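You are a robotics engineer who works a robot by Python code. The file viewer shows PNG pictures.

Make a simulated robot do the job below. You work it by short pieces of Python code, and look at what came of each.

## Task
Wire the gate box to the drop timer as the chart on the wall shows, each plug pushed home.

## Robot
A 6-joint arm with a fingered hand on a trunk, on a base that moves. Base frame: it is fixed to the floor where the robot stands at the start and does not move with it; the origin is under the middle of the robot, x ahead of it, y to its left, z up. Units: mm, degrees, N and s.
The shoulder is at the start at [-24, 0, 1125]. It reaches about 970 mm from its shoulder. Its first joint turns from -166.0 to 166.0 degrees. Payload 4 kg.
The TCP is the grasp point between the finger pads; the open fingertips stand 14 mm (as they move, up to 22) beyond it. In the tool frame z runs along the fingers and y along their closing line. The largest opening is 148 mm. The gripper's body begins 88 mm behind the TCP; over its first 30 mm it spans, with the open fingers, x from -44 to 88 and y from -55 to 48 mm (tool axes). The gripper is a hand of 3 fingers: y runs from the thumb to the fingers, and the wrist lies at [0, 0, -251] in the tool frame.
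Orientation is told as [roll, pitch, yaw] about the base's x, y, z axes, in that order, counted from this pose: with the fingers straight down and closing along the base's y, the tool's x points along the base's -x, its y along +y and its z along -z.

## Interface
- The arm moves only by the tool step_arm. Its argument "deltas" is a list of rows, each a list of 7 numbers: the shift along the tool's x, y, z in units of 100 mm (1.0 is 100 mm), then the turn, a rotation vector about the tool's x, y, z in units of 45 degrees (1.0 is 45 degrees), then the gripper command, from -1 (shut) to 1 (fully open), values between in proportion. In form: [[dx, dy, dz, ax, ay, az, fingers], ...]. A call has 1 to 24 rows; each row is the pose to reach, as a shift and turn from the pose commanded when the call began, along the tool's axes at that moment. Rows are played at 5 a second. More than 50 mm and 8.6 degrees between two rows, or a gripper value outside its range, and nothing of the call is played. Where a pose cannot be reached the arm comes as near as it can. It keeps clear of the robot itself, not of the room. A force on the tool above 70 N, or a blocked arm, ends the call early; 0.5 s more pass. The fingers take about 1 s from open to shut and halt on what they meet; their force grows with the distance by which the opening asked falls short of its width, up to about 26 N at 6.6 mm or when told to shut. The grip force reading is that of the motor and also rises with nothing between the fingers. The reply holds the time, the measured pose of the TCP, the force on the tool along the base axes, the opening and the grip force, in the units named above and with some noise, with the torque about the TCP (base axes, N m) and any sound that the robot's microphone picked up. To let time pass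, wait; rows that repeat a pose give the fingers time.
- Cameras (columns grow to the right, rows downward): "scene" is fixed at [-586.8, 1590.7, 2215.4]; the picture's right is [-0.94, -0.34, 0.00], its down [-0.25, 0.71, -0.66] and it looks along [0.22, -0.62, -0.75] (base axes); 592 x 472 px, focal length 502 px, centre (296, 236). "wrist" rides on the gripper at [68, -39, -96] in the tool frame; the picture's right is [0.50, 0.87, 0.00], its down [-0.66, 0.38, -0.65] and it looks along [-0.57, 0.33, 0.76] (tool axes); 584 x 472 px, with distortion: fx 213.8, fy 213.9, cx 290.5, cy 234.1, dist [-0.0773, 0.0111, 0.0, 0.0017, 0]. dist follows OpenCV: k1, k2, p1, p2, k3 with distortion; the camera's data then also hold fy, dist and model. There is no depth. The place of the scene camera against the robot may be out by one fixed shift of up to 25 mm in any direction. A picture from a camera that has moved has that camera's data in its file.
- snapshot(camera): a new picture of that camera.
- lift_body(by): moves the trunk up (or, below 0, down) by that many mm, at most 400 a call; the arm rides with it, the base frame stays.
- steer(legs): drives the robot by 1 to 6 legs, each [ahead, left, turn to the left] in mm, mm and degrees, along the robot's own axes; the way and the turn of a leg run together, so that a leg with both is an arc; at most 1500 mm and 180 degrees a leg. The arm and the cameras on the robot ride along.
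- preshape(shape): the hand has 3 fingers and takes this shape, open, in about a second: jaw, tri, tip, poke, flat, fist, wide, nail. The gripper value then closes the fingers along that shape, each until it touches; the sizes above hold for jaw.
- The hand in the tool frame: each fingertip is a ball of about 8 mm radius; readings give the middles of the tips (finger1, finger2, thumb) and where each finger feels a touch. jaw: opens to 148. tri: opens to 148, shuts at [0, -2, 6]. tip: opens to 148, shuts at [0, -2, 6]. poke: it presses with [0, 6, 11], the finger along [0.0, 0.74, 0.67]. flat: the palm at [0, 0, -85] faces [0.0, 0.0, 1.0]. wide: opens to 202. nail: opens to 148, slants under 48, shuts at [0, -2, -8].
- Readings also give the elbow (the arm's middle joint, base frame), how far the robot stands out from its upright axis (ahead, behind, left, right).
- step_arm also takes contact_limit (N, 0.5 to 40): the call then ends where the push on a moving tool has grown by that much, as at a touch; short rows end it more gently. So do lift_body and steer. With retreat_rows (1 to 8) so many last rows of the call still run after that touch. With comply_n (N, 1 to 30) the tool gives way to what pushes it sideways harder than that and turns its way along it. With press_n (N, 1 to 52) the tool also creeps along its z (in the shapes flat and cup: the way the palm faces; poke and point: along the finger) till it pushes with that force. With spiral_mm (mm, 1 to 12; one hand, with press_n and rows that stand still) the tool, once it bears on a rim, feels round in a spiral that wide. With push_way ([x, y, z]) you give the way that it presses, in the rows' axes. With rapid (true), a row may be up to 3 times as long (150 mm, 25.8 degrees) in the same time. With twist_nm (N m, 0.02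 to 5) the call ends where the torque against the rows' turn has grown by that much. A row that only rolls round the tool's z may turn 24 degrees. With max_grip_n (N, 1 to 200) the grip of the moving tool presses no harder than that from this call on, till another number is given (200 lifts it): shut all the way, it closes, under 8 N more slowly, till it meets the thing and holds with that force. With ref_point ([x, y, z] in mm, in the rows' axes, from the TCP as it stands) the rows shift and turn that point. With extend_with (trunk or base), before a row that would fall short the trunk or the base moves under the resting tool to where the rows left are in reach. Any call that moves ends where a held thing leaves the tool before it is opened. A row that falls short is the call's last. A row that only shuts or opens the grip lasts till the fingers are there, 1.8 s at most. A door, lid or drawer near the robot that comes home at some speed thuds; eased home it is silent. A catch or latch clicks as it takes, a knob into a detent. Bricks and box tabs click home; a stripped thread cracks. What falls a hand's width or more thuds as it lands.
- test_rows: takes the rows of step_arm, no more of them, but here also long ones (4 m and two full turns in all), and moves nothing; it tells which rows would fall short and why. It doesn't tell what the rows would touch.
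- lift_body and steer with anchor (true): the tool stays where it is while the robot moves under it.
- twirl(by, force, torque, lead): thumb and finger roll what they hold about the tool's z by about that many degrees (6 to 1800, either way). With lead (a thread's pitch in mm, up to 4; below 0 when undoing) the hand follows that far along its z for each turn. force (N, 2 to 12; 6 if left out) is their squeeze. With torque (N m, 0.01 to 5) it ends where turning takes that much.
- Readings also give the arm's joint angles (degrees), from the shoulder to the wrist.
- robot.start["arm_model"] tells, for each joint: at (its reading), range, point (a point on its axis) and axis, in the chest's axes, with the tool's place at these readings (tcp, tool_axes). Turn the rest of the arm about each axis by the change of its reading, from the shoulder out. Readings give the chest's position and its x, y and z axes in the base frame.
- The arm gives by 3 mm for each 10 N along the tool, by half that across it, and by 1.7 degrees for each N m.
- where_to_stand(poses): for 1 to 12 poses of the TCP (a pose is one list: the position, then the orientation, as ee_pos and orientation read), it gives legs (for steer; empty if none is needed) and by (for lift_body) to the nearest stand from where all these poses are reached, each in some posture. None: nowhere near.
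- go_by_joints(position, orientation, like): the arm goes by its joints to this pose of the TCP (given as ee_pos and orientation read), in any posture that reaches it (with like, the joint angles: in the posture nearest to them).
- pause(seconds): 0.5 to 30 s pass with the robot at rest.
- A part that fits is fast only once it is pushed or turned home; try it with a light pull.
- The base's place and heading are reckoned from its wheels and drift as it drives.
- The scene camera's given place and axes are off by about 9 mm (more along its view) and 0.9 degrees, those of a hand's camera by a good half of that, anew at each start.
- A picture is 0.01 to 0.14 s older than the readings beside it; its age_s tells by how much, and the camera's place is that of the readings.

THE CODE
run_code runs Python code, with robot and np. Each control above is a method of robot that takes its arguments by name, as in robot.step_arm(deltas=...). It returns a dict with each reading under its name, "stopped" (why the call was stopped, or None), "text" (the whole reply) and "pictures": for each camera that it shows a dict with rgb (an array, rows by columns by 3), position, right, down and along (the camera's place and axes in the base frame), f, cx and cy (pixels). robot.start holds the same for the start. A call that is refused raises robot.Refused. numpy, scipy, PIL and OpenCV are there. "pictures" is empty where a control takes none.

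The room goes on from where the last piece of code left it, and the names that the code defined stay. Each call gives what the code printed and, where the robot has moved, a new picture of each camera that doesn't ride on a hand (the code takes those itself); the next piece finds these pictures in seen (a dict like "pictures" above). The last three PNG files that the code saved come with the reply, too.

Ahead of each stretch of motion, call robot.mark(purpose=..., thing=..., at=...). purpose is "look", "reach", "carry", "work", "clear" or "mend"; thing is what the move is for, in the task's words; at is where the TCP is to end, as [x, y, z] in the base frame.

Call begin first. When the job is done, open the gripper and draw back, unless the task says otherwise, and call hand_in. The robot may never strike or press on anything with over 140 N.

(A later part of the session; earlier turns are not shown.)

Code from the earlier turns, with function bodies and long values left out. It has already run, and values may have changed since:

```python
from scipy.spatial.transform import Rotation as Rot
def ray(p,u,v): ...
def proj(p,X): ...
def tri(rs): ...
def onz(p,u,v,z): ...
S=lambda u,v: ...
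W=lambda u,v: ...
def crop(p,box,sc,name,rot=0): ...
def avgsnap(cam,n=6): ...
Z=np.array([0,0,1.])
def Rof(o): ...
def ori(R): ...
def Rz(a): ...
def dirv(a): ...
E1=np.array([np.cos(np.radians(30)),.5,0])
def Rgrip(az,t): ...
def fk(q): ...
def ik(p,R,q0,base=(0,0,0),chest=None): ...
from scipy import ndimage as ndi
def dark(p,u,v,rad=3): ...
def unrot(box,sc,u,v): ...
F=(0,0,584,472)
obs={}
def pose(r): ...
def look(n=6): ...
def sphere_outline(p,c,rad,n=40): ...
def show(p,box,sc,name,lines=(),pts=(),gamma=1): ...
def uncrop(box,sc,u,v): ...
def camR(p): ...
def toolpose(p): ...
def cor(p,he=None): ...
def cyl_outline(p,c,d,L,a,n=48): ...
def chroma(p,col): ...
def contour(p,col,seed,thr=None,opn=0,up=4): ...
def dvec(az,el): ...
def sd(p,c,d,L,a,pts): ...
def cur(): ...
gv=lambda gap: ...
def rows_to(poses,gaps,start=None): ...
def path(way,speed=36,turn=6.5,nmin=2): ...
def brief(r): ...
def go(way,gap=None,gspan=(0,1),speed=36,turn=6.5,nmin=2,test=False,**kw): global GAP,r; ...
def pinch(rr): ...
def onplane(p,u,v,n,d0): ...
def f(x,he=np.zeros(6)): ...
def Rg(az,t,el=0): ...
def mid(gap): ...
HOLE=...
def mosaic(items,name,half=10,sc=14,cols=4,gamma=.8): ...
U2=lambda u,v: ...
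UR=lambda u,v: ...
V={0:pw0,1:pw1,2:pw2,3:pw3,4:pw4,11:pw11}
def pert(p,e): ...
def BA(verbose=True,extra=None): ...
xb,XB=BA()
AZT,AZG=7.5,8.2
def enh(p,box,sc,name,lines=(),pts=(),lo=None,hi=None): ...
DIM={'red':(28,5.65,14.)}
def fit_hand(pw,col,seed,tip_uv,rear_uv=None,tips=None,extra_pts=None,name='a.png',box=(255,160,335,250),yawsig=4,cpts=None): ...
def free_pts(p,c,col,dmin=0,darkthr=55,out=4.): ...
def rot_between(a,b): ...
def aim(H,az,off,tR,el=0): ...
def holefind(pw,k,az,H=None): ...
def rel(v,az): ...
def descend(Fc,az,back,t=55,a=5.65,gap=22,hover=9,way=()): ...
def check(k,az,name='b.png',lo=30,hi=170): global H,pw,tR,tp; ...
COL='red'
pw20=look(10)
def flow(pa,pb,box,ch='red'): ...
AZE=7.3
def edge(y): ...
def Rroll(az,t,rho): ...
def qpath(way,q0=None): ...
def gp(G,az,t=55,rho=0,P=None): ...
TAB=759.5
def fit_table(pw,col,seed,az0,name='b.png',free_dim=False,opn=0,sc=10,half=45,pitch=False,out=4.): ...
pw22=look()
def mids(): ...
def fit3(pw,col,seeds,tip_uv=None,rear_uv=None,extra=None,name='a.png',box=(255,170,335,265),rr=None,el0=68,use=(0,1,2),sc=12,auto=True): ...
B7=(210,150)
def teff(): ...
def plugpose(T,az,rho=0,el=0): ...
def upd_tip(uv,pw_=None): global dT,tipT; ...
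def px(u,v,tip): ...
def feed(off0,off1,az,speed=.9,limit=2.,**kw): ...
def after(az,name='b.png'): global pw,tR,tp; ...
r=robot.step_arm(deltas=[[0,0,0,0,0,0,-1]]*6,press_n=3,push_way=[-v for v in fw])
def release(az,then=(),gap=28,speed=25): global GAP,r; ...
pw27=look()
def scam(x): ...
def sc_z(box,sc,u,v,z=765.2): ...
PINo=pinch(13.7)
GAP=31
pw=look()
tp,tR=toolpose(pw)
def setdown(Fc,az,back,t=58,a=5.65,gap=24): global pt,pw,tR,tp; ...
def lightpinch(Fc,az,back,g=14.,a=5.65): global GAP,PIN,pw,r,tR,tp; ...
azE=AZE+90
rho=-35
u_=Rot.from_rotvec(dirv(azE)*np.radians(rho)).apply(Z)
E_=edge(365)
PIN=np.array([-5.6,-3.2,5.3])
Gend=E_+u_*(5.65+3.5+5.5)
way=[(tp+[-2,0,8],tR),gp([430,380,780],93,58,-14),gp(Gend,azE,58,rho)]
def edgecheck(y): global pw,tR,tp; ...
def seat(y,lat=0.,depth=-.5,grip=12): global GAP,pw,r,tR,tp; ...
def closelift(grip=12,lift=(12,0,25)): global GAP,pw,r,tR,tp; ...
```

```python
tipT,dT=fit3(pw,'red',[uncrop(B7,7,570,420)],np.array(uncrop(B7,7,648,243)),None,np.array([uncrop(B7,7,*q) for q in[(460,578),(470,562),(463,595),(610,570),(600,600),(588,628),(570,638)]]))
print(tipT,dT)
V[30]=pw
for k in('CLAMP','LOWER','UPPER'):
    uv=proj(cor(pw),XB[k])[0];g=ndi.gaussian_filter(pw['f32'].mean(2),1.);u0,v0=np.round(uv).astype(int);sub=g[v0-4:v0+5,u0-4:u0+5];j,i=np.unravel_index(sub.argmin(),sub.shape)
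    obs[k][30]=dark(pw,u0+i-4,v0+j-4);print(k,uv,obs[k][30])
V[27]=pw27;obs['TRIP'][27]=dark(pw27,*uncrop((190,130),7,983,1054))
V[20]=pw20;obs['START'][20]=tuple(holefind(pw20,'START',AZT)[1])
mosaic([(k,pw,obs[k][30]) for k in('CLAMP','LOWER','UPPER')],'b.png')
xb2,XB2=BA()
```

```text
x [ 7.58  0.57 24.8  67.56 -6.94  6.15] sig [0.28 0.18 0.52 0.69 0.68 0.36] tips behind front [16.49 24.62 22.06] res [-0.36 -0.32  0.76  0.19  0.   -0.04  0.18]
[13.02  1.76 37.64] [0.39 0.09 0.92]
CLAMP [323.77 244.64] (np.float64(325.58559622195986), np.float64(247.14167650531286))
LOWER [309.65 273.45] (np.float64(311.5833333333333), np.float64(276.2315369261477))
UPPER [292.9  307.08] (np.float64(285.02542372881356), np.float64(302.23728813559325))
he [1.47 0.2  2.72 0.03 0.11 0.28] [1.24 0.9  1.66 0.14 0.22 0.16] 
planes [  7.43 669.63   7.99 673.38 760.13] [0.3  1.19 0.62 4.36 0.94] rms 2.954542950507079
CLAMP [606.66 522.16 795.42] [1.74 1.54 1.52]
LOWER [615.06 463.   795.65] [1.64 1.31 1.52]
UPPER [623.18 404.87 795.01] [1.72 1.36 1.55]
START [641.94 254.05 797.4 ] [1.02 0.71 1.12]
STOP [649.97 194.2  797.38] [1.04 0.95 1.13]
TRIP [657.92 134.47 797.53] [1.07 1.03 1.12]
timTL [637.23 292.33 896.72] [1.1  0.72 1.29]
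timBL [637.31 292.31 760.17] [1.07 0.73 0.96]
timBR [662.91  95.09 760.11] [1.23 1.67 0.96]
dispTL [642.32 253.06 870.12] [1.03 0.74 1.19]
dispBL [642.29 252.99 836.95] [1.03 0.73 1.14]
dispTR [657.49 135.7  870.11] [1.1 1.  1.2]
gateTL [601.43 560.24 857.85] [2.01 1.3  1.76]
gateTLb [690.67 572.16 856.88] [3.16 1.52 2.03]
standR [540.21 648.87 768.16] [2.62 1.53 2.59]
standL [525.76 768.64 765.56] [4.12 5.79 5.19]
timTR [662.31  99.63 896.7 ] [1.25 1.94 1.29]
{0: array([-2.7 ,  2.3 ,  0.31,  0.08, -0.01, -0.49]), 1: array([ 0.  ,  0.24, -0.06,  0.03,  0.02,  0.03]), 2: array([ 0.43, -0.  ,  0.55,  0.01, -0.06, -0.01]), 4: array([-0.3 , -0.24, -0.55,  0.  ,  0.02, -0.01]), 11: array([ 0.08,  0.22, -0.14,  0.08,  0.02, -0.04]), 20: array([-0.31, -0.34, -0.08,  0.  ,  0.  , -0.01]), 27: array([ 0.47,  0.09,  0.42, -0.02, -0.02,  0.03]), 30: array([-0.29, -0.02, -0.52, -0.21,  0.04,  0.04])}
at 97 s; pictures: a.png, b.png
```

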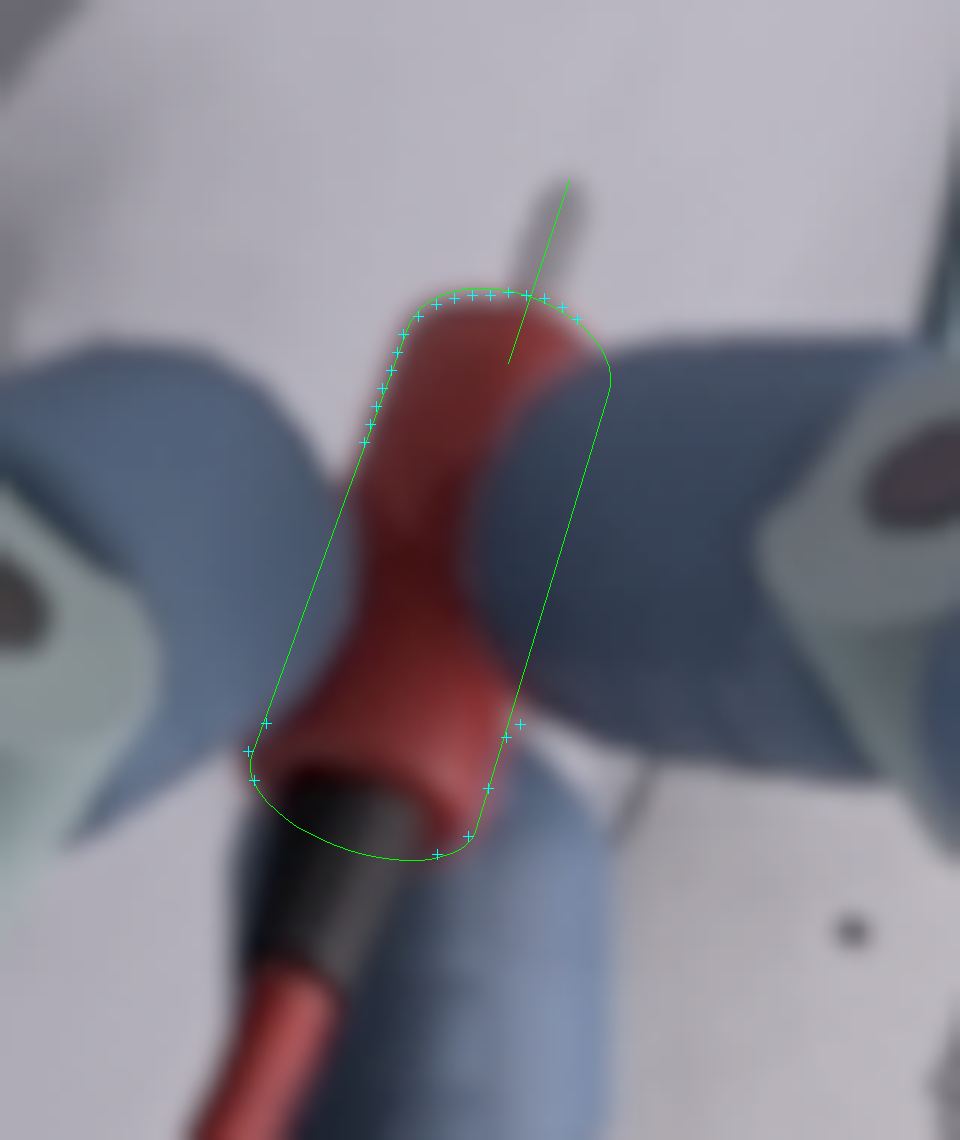

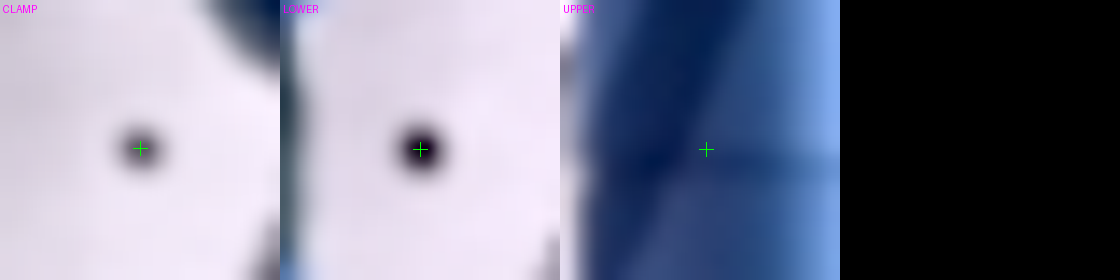

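```python
del obs['UPPER'][30]
xb2,XB2=BA(verbose=False);print(xb2[:11],[XB2[k] for k in('CLAMP','LOWER','UPPER')])
AZG=7.6
for k in('CLAMP','LOWER','UPPER'): HOLE[k]=XB2[k]+(XB['START']-XB2['START'])
n=dirv(AZG);l=dirv(AZG+90);H=HOLE['UPPER'].copy();print(H,tp+tR@tipT)
way=[plugpose([460,420,805],75,-22),plugpose([545,420,808],35,-6),plugpose(H-32*n+[0,3,3],13),plugpose(H-8*n,AZG)]
go(way,speed=32,test=True)
robot.mark(purpose='carry',thing='second red lead plug to UPPER',at=list(way[-1][0]))
go(way,speed=32)
check('UPPER',AZG);show(pw,F,2,'a.png')
```

```text
[  0.3   -0.46   3.04  -0.19   0.33   0.32   7.29 668.83   7.7  669.65 759.94] [array([605.2 , 520.92, 796.9 ]), array([613.33, 461.85, 796.96]), array([621.35, 402.24, 796.87])]
[621.24 402.06 797.18] [395.7  402.98 782.78]
18 every row is in reach
fingertips at the last pose, as now bent (base frame): [[582.0, 396.0, 810.0], [576.0, 386.0, 794.0], [575.0, 407.0, 794.0]]
time: 101.2 | ee_pos: [575.4, 396.4, 801.0] | orientation: [50.3, 53.6, -122.9] | contact_force: [0.6, 0.1, -0.2] | moment: [0.01, 0.01, 0.01] | finger_gap: 11.5 | finger_force: 8.4 | fingertips: [[10.0, 5.9, 5.3], [-10.5, 6.1, 5.1], [0.3, -13.0, 5.1]] | touch: [[5.0, 2.3, 6.8], [-5.7, 3.5, 3.8], [0.3, -7.1, 4.5]] | joint angles: [-13.0, 58.8, 0.0, 124.7, 21.2, -78.5, 62.8] | joints allow a turn about the tool's z of: [110.0, -230.0]
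hole [621.09 403.18 798.15] [306.73 176.  ] tip-hole [-7.63 -0.19 -1.92] tip px [302.01 184.59]
at 101 s; pictures: scene, b.png, a.png
```

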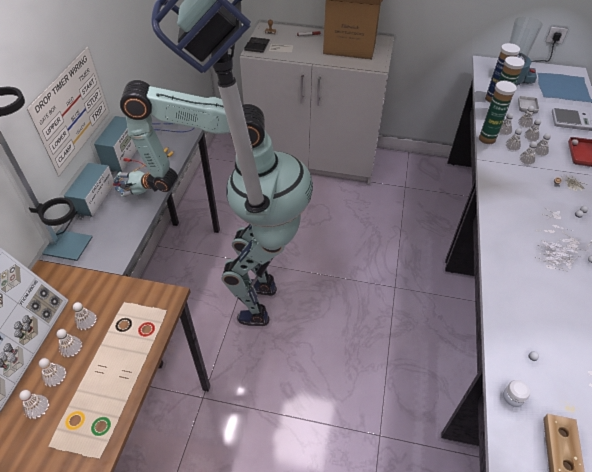

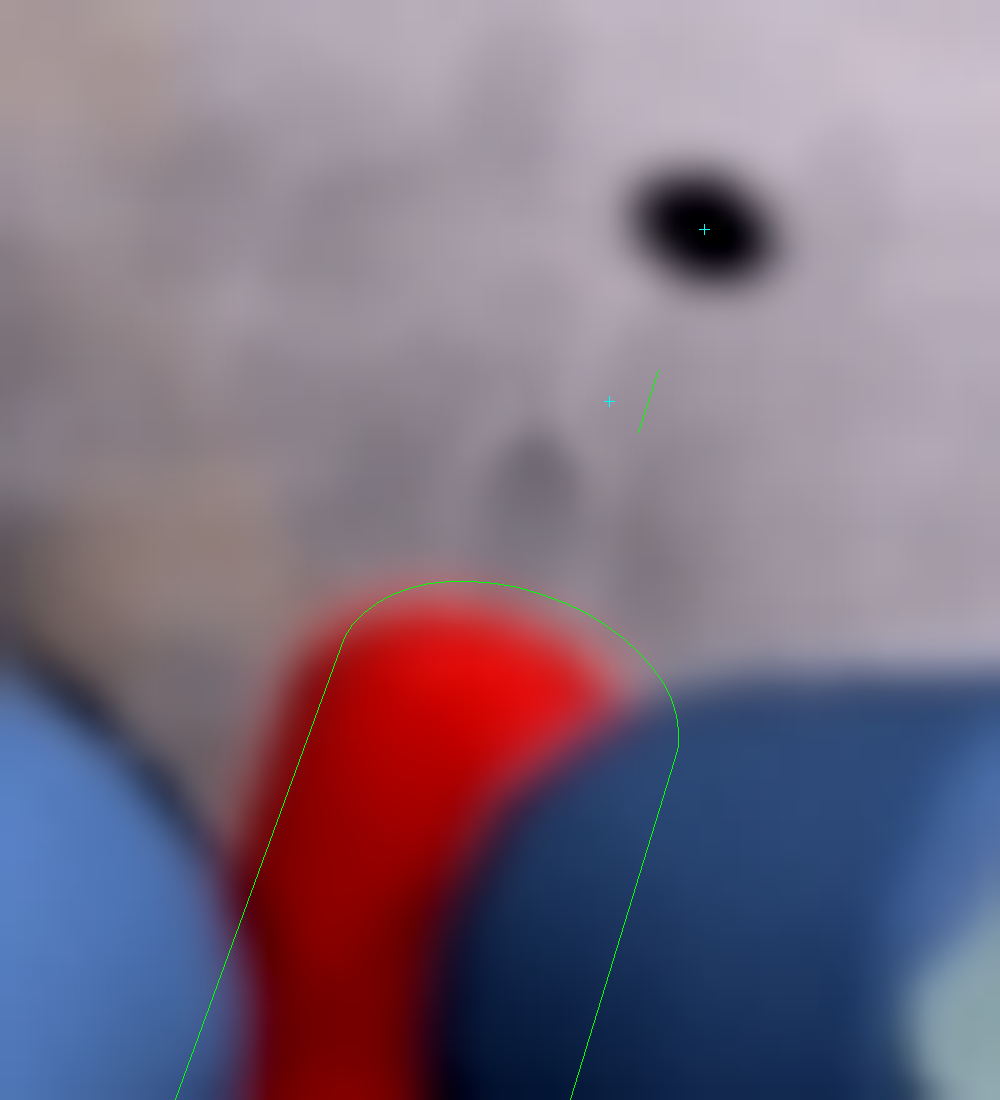

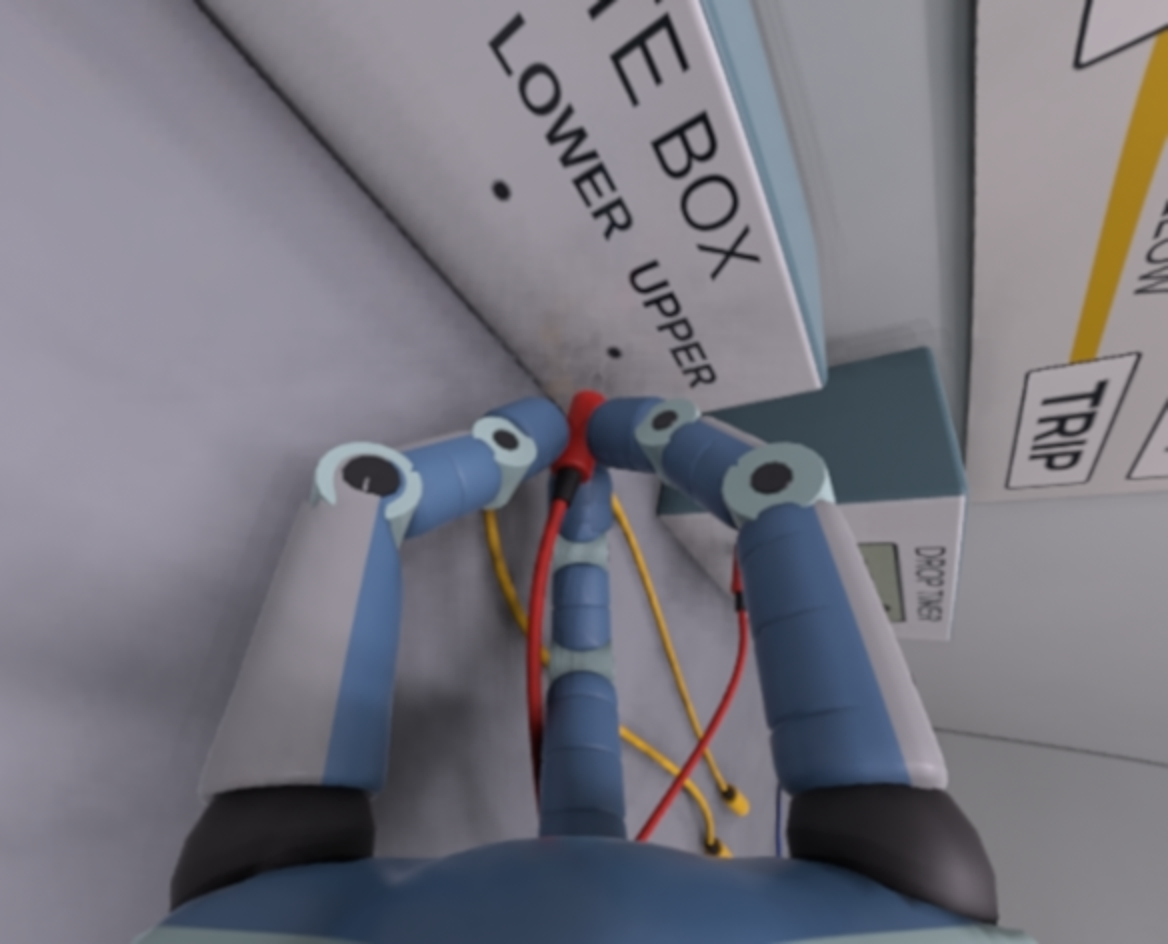

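```python
p=cor(pw)
def footline(pw,uvs,az):
    p=cor(pw);g=ndi.gaussian_filter(pw['f32'].mean(2),.8);out=[]
    for u,v in uvs:
        s_=np.arange(-4,4.01,.1);prof=ndi.map_coordinates(g,[v-s_*.7,u+s_*.7],order=3);k=prof.argmin();out.append(onz(p,u+s_[k]*.7,v-s_[k]*.7,TAB))
    X=np.array(out);print('foot d',X@dirv(az),'az',np.degrees(np.arctan(-np.polyfit(X[:,1],X[:,0],1)[0])))
footline(pw,[U2(210,14),U2(270,84),U2(340,163),U2(400,230),U2(460,297),U2(515,358)],AZG);print('plane',HOLE['UPPER']@dirv(AZG))
print('timer check');footline(pw22,[uncrop(B7,7,*q) for q in[(430,25),(500,105),(600,212),(700,325)]],AZT);print('plane',HOLE['START']@dirv(AZT))
HL=holefind(pw,'LOWER',AZG)[0];print(HL,H,np.linalg.norm(HL-H))
enh(pw,(260,170,320,260),12,'b.png',lo=15,hi=170)
```

```text
foot d [670.13 670.06 670.01 670.01 669.96 670.19] az 7.609463506146199
plane 668.9589092455776
timer check
foot d [669.47 669.51 669.31 668.96] az 6.812993389233617
plane 669.0808358006647
[613.09 462.65 798.24] [621.09 403.18 798.15] 60.007670298145264
at 101 s; pictures: b.png
```

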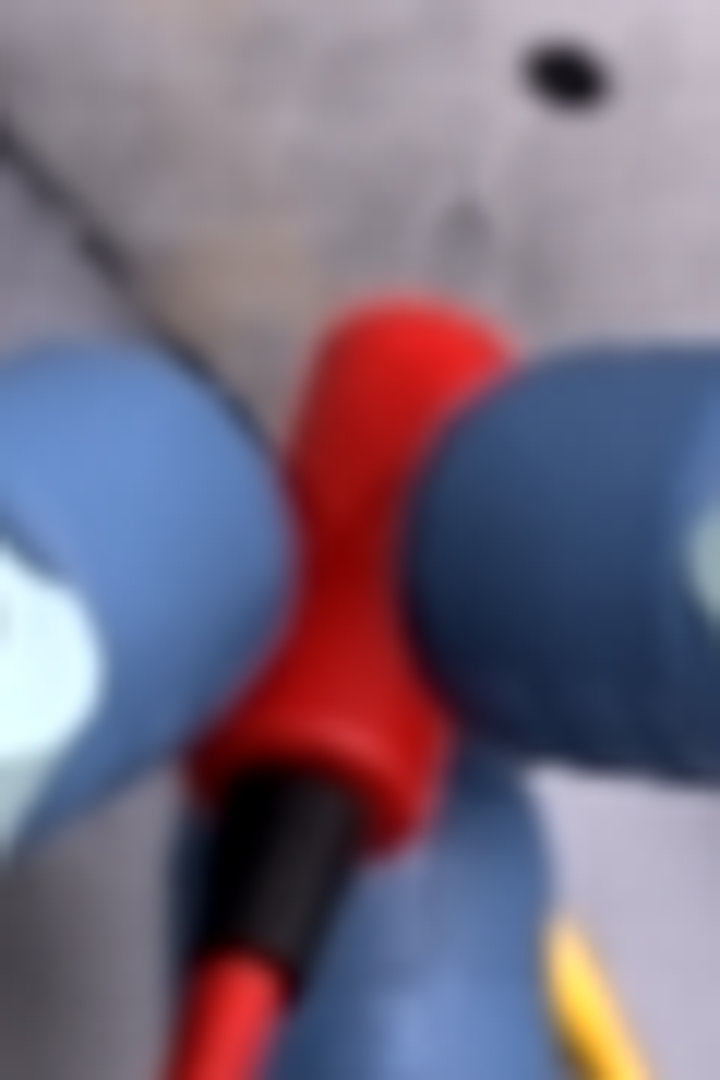

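```python
for k in('CLAMP','LOWER','UPPER'): HOLE[k]=HOLE[k]+.4*n
Bq=(260,170)
tipT,dT=fit3(pw,'red',[uncrop(Bq,12,390,400)],np.array(uncrop(Bq,12,470,195)),None,np.array([uncrop(Bq,12,*q) for q in[(186,765),(197,740),(192,790),(456,745),(443,790),(425,830),(395,858)]]))
print(tipT,dT)
H=holefind(pw,'UPPER',AZG)[0];tp,tR=toolpose(pw);print(rel(tp+tR@tipT-H,AZG),rel(tR@dT,AZG))
w1=aim(H,AZG,3,tR)
robot.mark(purpose='work',thing='second red lead plug into UPPER',at=list(aim(H,AZG,-14,tR)[0]))
go([w1],speed=3,turn=2,nmin=3)
check('UPPER',AZG)
```

```text
x [ 6.45 -0.17 24.44 71.55 -6.71  6.25] sig [0.3  0.19 0.56 0.66 0.7  0.37] tips behind front [16.52 23.47 20.98] res [-0.4   0.94  0.74  0.08  0.5  -0.31  0.31]
[11.08  0.62 37.63] [0.33 0.06 0.94]
[-8.88  0.22 -3.73] [ 1.   -0.01 -0.06]
time: 102.2 | ee_pos: [579.6, 395.4, 802.8] | orientation: [55.3, 55.6, -118.5] | contact_force: [-0.6, 0.1, -0.6] | moment: [0.02, 0.0, -0.01] | finger_gap: 11.6 | finger_force: 8.3 | fingertips: [[10.0, 5.9, 5.3], [-10.5, 6.1, 5.1], [0.3, -13.0, 5.1]] | touch: [[4.9, 2.5, 7.1], [-6.3, 3.0, 4.2], [0.2, -7.1, 5.0]] | joint angles: [-12.6, 60.7, 0.0, 123.6, 20.3, -82.7, 63.2] | joints allow a turn about the tool's z of: [110.0, -230.0]
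hole [621.62 402.22 798.23] [298.45 183.27] tip-hole [-3.24 -0.12  1.19] tip px [299.09 186.09]
at 102 s; pictures: scene, a.png, b.png
```

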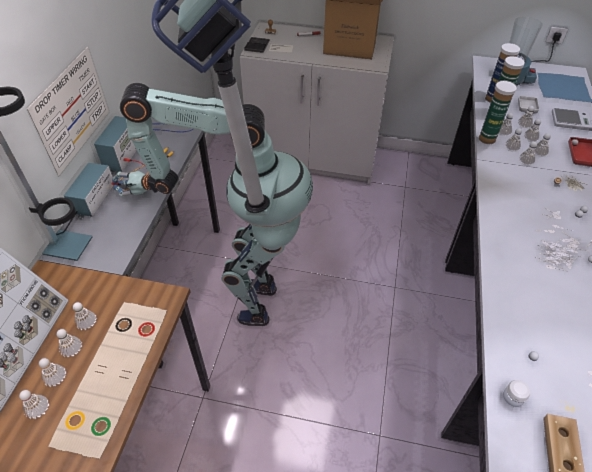

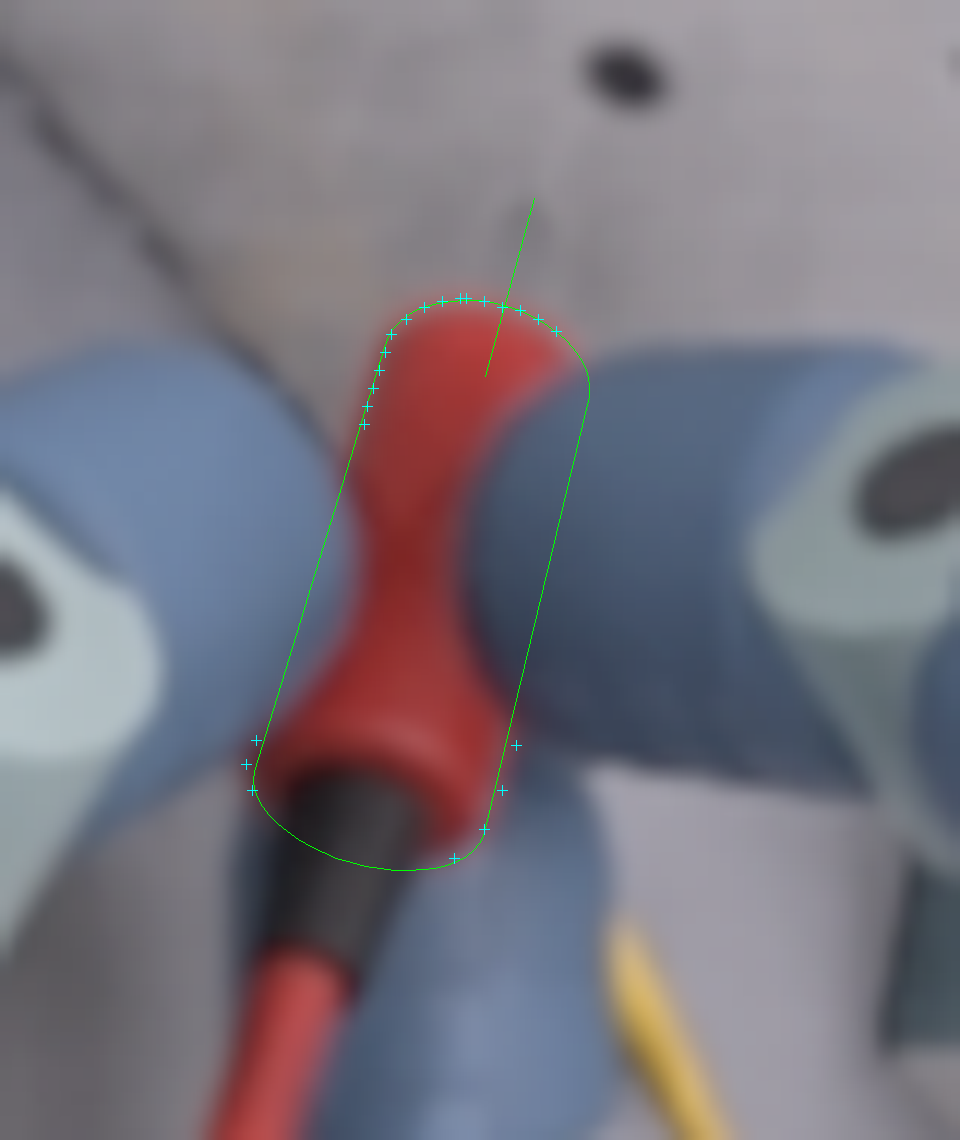

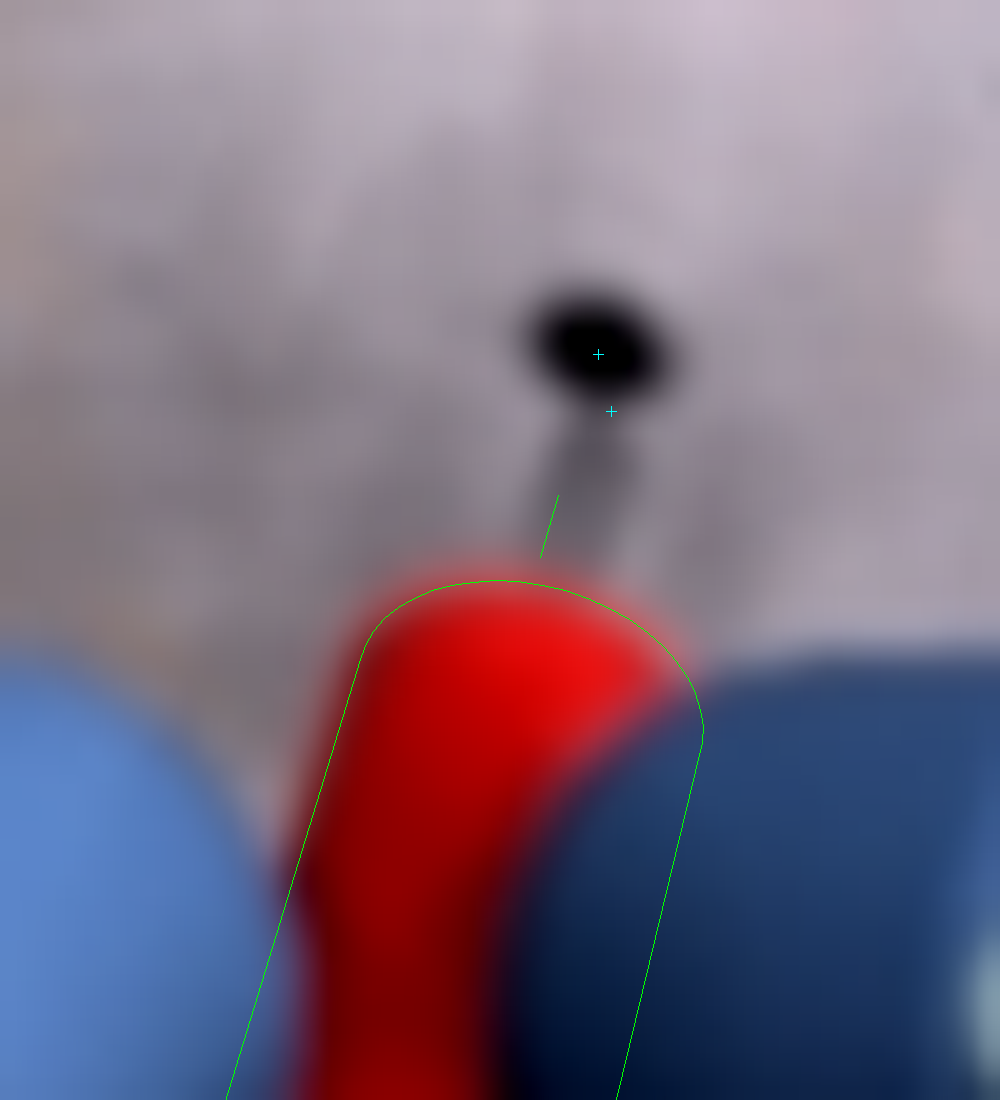

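```python
upd_tip(px(602,411,(299.09,186.09)));print(rel(tp+tR@tipT-H,AZG))
feed(1.8,-7,AZG,speed=1.1,limit=3);after(AZG)
```

```text
tip moved [-0.3  -0.17  0.35] teff 72.3
[-3.02 -0.14  0.76]
time: 105.3 | ee_pos: [586.9, 397.0, 802.3] | orientation: [55.3, 55.6, -118.4] | contact_force: [0.0, 0.6, 0.7] | moment: [0.02, -0.03, 0.04] | finger_gap: 12.0 | finger_force: 11.8 | fingertips: [[8.5, 6.5, 5.4], [-10.5, 6.1, 5.1], [-0.4, -11.5, 4.8]] | touch: [[5.7, 2.9, 5.8], [-6.9, 3.6, 4.0], [-0.1, -6.7, 5.3]] | joint angles: [-12.2, 60.8, 0.0, 122.3, 20.0, -81.7, 62.7] | joints allow a turn about the tool's z of: [110.0, -230.0] | stopped in row 12: the force on the tool changed by as much as was asked; the commanded pose now lies on the row's line, as far along as the tool got
tip-hole [ 4.27  0.78 -0.  ]
at 105 s; pictures: scene, b.png
```

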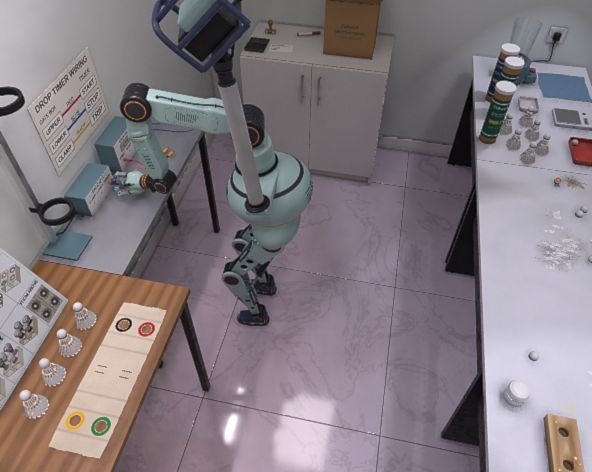

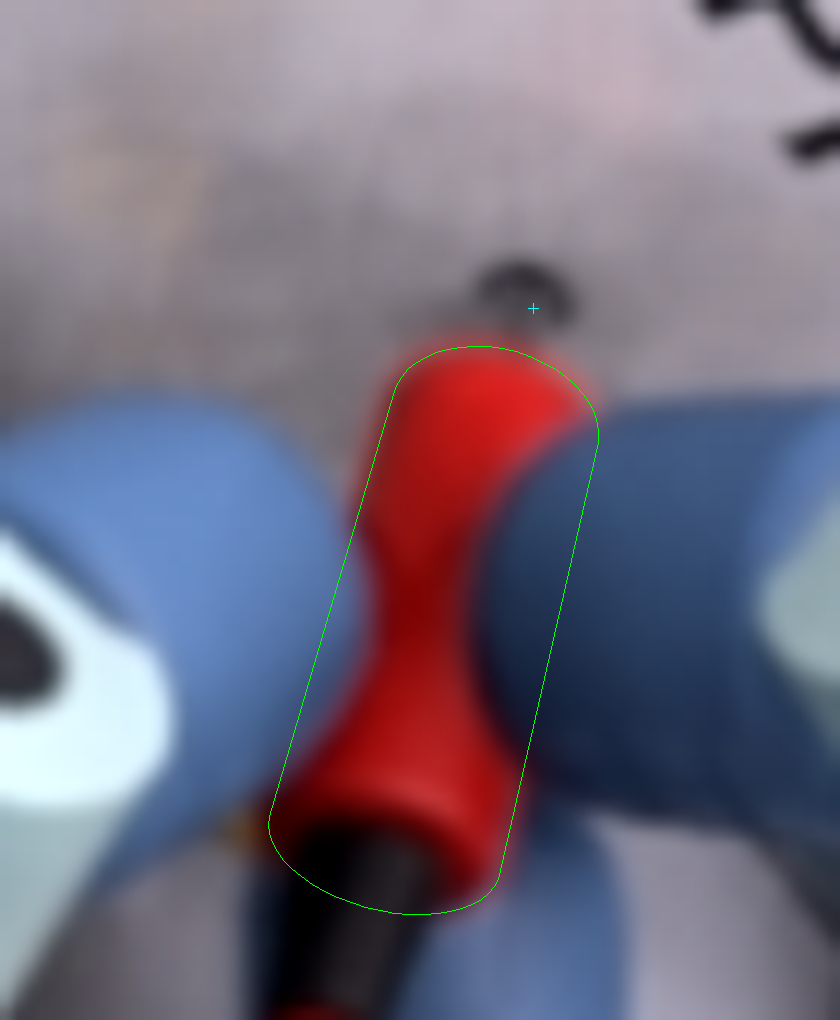

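```python
import inspect
print(cur())
print(H, tipT, dT, n, l, COL, GAP)
```

```text
(array([586.83, 397.77, 801.37]), array([[ 0.27,  0.18,  0.95],
       [ 0.5 , -0.87,  0.02],
       [ 0.82,  0.47, -0.32]]))
[621.62 402.22 798.23] [10.78  0.45 37.98] [0.32 0.05 0.95] [0.99 0.13 0.  ] [-0.13  0.99  0.  ] red 0
at 105 s; pictures: none, as the robot has not moved
```

```python
tp,tR=cur()
robot.mark(purpose='work',thing='press the red plug home in UPPER',at=list(tp+10.5*n))
fw=list(map(float,tR.T@n))
r=robot.step_arm(deltas=[[0,0,0,0,0,0,-1]]*10,press_n=15,push_way=fw,max_grip_n=22);brief(r)
print(r['text'])
after(AZG)
```

```text
time: 107.6 | ee_pos: [598.0, 399.2, 803.8] | orientation: [55.4, 55.5, -118.2] | contact_force: [-11.2, 1.1, 4.0] | mean force: [-8.73, 0.07, 2.66] | moment: [0.02, -0.08, 0.06] | finger_gap: 12.8 | finger_force: 21.9 | fingertips: [[8.9, 5.9, 4.4], [-8.8, 5.9, 5.3], [0.2, -12.2, 4.4]] | touch: [[6.4, 3.1, 8.5], [-5.8, 2.8, 3.1], [0.6, -6.6, 4.3]] | joint angles: [-11.7, 60.6, 0.0, 120.5, 19.5, -79.8, 62.0] | joints allow a turn about the tool's z of: [110.0, -230.0] | heard: snap
time: 107.6
ee_pos: [598.0, 399.2, 803.8]
orientation: [55.4, 55.5, -118.2]
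contact_force: [-11.2, 1.1, 4.0]
mean force: [-8.73, 0.07, 2.66]
moment: [0.02, -0.08, 0.06]
finger_gap: 12.8
finger_force: 21.9
shape: tip
fingertips: [[8.9, 5.9, 4.4], [-8.8, 5.9, 5.3], [0.2, -12.2, 4.4]]
touch: [[6.4, 3.1, 8.5], [-5.8, 2.8, 3.1], [0.6, -6.6, 4.3]]
joint angles: [-11.7, 60.6, 0.0, 120.5, 19.5, -79.8, 62.0]
elbow: [378.7, 390.2, 1230.9]
joints allow a turn about the tool's z of: [110.0, -230.0]
trunk travel left (down, up): [-275.0, 42.0]
robot x, y, heading: [63.6, 265.7, 9.5]
stands out: [567.0, 279.0, 348.0, 260.0]
chest position: [10.2, 256.3, 1129.4]
chest axes: [[0.9776, 0.1644, -0.131], [-0.1659, 0.9861, -0.0002], [0.1292, 0.0219, 0.9914]]
heard: snap
tip-hole [15.92  0.65  0.24]
at 108 s; pictures: scene, b.png
```

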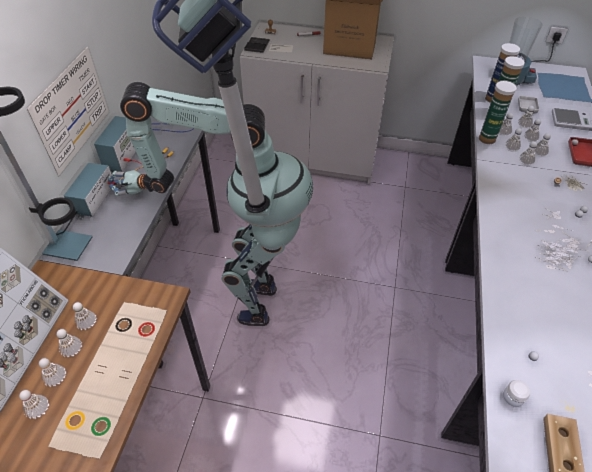

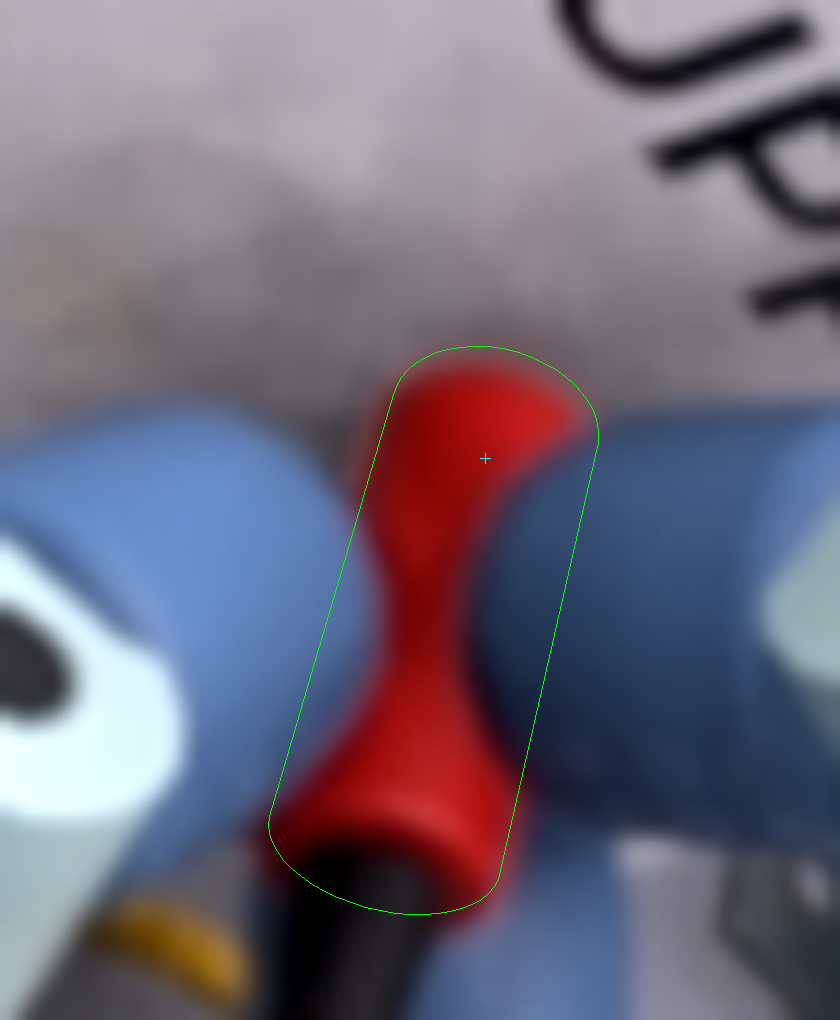

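```python
tp,tR=cur()
robot.mark(purpose='work',thing='light pull on the red plug in UPPER',at=list(tp))
bw=list(map(float,-tR.T@n))
r=robot.step_arm(deltas=[[0,0,0,0,0,0,-1]]*6,press_n=3,push_way=bw);brief(r)
after(AZG)
sc=avgsnap('scene')
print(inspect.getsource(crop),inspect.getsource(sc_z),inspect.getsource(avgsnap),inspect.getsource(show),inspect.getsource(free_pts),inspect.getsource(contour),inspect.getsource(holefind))
```

```text
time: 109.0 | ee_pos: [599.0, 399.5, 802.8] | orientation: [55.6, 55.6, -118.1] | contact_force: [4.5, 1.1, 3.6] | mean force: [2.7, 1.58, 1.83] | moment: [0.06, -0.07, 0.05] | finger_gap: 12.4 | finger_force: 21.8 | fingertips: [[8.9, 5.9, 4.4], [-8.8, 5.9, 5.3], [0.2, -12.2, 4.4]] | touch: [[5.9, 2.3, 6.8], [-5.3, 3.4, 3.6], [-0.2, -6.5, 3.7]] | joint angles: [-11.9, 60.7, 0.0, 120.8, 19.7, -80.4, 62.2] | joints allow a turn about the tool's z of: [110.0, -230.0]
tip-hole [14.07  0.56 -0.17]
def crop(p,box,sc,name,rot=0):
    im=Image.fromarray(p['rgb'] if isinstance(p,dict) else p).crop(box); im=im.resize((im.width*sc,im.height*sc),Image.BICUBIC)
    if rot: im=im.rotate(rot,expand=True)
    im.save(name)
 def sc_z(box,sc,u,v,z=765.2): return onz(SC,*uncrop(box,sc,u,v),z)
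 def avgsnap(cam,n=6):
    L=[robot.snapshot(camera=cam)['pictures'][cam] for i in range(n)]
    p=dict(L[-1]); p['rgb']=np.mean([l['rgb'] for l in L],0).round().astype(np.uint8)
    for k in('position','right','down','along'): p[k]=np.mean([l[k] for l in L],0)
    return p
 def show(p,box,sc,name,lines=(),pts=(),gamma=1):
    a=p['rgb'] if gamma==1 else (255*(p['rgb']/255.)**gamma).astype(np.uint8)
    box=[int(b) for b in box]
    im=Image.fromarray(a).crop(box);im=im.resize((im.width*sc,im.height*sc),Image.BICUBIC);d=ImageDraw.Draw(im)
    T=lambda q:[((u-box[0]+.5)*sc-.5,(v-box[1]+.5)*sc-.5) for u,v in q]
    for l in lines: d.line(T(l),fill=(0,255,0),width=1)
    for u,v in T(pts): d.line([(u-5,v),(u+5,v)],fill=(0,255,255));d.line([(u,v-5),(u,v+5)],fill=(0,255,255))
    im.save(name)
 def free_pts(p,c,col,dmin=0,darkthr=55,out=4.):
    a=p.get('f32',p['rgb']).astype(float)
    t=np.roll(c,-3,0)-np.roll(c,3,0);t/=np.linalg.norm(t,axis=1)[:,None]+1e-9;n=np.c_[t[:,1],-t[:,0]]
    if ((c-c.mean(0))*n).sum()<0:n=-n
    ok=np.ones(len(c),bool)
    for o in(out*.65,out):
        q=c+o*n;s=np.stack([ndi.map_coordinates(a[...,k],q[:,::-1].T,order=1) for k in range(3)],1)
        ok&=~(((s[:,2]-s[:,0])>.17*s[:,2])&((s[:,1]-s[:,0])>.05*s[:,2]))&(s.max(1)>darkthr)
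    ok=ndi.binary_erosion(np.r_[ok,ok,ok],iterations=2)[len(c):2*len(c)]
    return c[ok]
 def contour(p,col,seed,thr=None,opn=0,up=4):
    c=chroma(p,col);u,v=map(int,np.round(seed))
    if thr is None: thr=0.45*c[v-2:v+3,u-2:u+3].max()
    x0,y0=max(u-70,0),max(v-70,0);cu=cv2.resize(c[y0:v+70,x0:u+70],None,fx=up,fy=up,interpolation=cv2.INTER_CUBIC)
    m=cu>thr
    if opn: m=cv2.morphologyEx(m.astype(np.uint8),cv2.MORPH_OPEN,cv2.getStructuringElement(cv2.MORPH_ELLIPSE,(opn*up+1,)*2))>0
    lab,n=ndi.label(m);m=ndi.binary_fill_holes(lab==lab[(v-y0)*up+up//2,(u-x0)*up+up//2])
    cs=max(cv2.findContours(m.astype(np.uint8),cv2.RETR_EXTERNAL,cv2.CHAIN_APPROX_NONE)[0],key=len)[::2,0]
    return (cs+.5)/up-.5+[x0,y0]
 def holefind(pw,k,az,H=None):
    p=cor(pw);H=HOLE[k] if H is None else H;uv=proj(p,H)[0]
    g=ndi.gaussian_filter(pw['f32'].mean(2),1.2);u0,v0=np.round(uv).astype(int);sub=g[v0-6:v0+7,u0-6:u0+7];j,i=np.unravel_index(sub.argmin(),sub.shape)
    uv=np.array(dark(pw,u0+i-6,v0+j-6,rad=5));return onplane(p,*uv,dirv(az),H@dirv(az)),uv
at 109 s; pictures: scene, b.png
```

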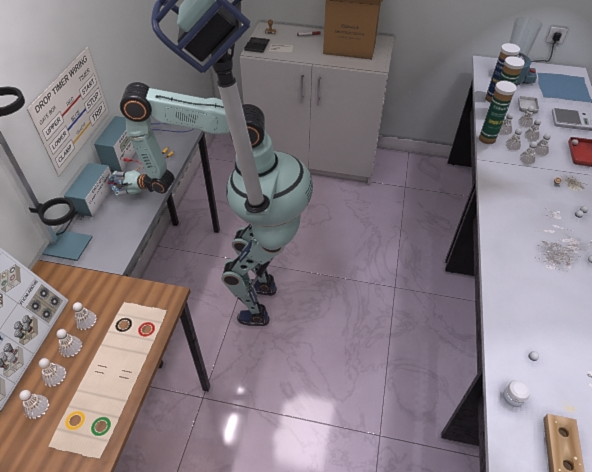

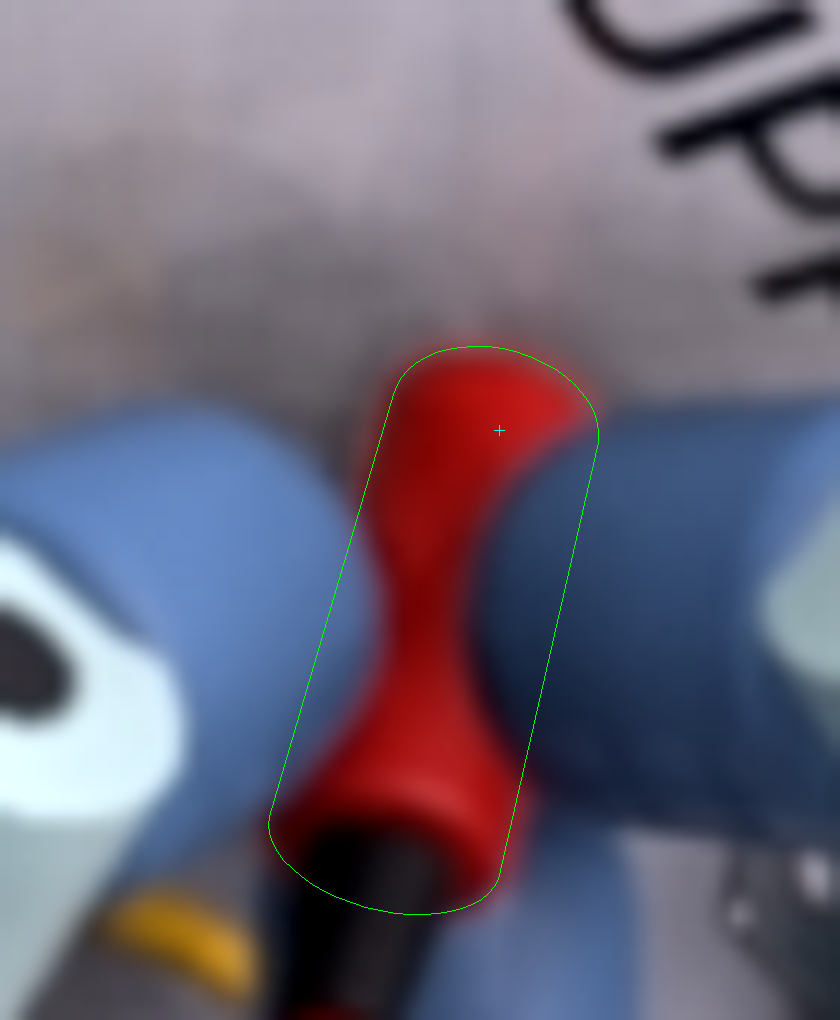

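```python
BS=(70,100,210,240)
crop(sc,BS,7,'a.png')
show(pw,(0,0,584,472),2,'b.png',gamma=.8)
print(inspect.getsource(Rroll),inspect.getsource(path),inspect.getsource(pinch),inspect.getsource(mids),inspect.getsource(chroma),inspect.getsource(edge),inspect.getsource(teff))
print(PINo,PIN,E1,DIM)
```

```text
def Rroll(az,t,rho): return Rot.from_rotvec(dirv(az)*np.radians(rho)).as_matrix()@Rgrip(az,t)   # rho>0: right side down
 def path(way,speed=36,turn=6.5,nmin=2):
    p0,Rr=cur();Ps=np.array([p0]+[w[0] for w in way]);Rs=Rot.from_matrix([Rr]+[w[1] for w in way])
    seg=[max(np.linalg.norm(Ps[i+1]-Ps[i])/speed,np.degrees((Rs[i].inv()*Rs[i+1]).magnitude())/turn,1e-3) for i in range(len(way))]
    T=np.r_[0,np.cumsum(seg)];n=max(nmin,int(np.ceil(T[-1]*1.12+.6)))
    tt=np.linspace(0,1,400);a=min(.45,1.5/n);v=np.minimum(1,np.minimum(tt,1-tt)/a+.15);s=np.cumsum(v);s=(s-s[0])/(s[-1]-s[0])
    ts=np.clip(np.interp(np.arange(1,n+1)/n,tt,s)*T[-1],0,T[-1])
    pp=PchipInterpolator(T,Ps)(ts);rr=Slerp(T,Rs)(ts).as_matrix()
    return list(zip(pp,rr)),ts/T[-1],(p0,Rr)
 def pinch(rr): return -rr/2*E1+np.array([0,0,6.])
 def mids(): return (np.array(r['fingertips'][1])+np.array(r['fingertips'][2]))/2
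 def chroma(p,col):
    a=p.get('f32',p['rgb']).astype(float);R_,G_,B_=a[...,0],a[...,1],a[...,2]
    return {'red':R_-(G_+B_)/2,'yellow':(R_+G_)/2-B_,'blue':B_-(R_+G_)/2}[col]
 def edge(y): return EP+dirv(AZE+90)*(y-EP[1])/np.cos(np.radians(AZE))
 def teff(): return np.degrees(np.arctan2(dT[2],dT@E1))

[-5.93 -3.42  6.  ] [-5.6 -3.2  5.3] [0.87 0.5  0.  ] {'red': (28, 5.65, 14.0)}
at 109 s; pictures: a.png, b.png
```

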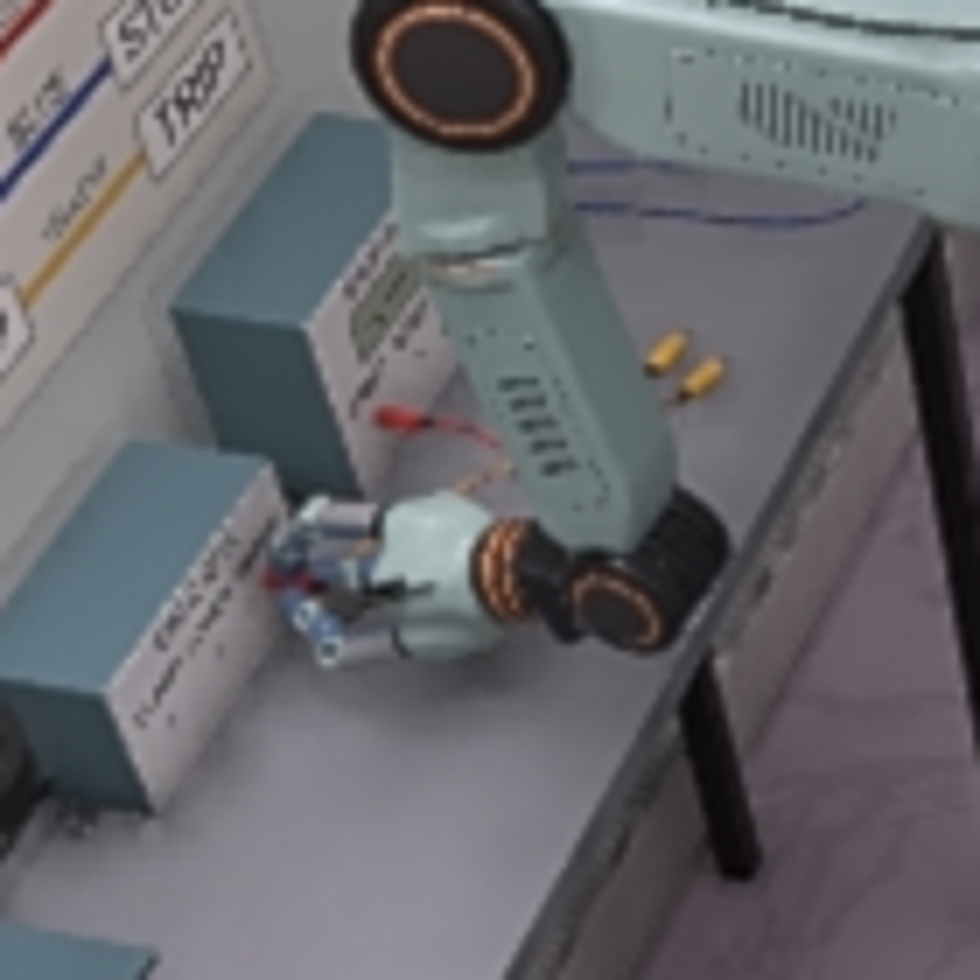

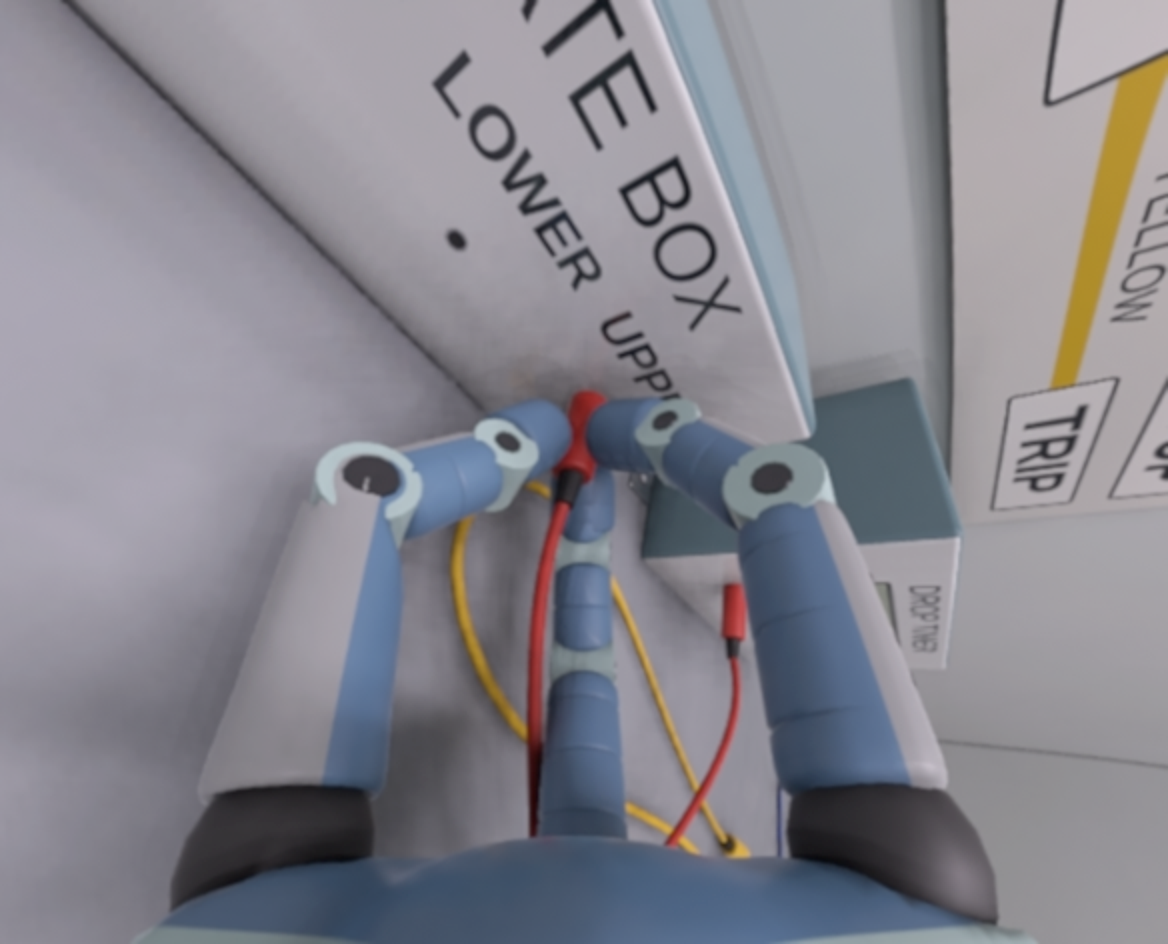

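```python
B2=(150,140,185,165);crop(sc,B2,24,'a.png')
for nm,(u,v) in dict(y1r=(652,370),y1f=(680,337),y2r=(688,391),y2f=(718,362)).items(): print(nm,sc_z(BS,7,u,v,766))
Rh=gp([536,120,788],-100,55,P=PINo)
print(Rh)
tp,tR=cur()
print(np.degrees(Rot.from_matrix(Rh[1]@tR.T).magnitude()))
print('wrist',Rh[0]+Rh[1]@[0,0,-251],'cam',Rh[0]+Rh[1]@[68,-39,-96])
```

```text
y1r [528.85 128.18 766.  ]
y1f [528.2   93.17 766.  ]
y2r [497.25 138.71 766.  ]
y2f [493.18 107.11 766.  ]
(array([536.17, 120.97, 797.05]), array([[ 0.41, -0.9 , -0.14],
       [-0.58, -0.13, -0.81],
       [ 0.71,  0.41, -0.57]]))
101.96506033969256
wrist [571.87 323.45 941.02] cam [612.65 164.4  884.38]
at 109 s; pictures: a.png
```

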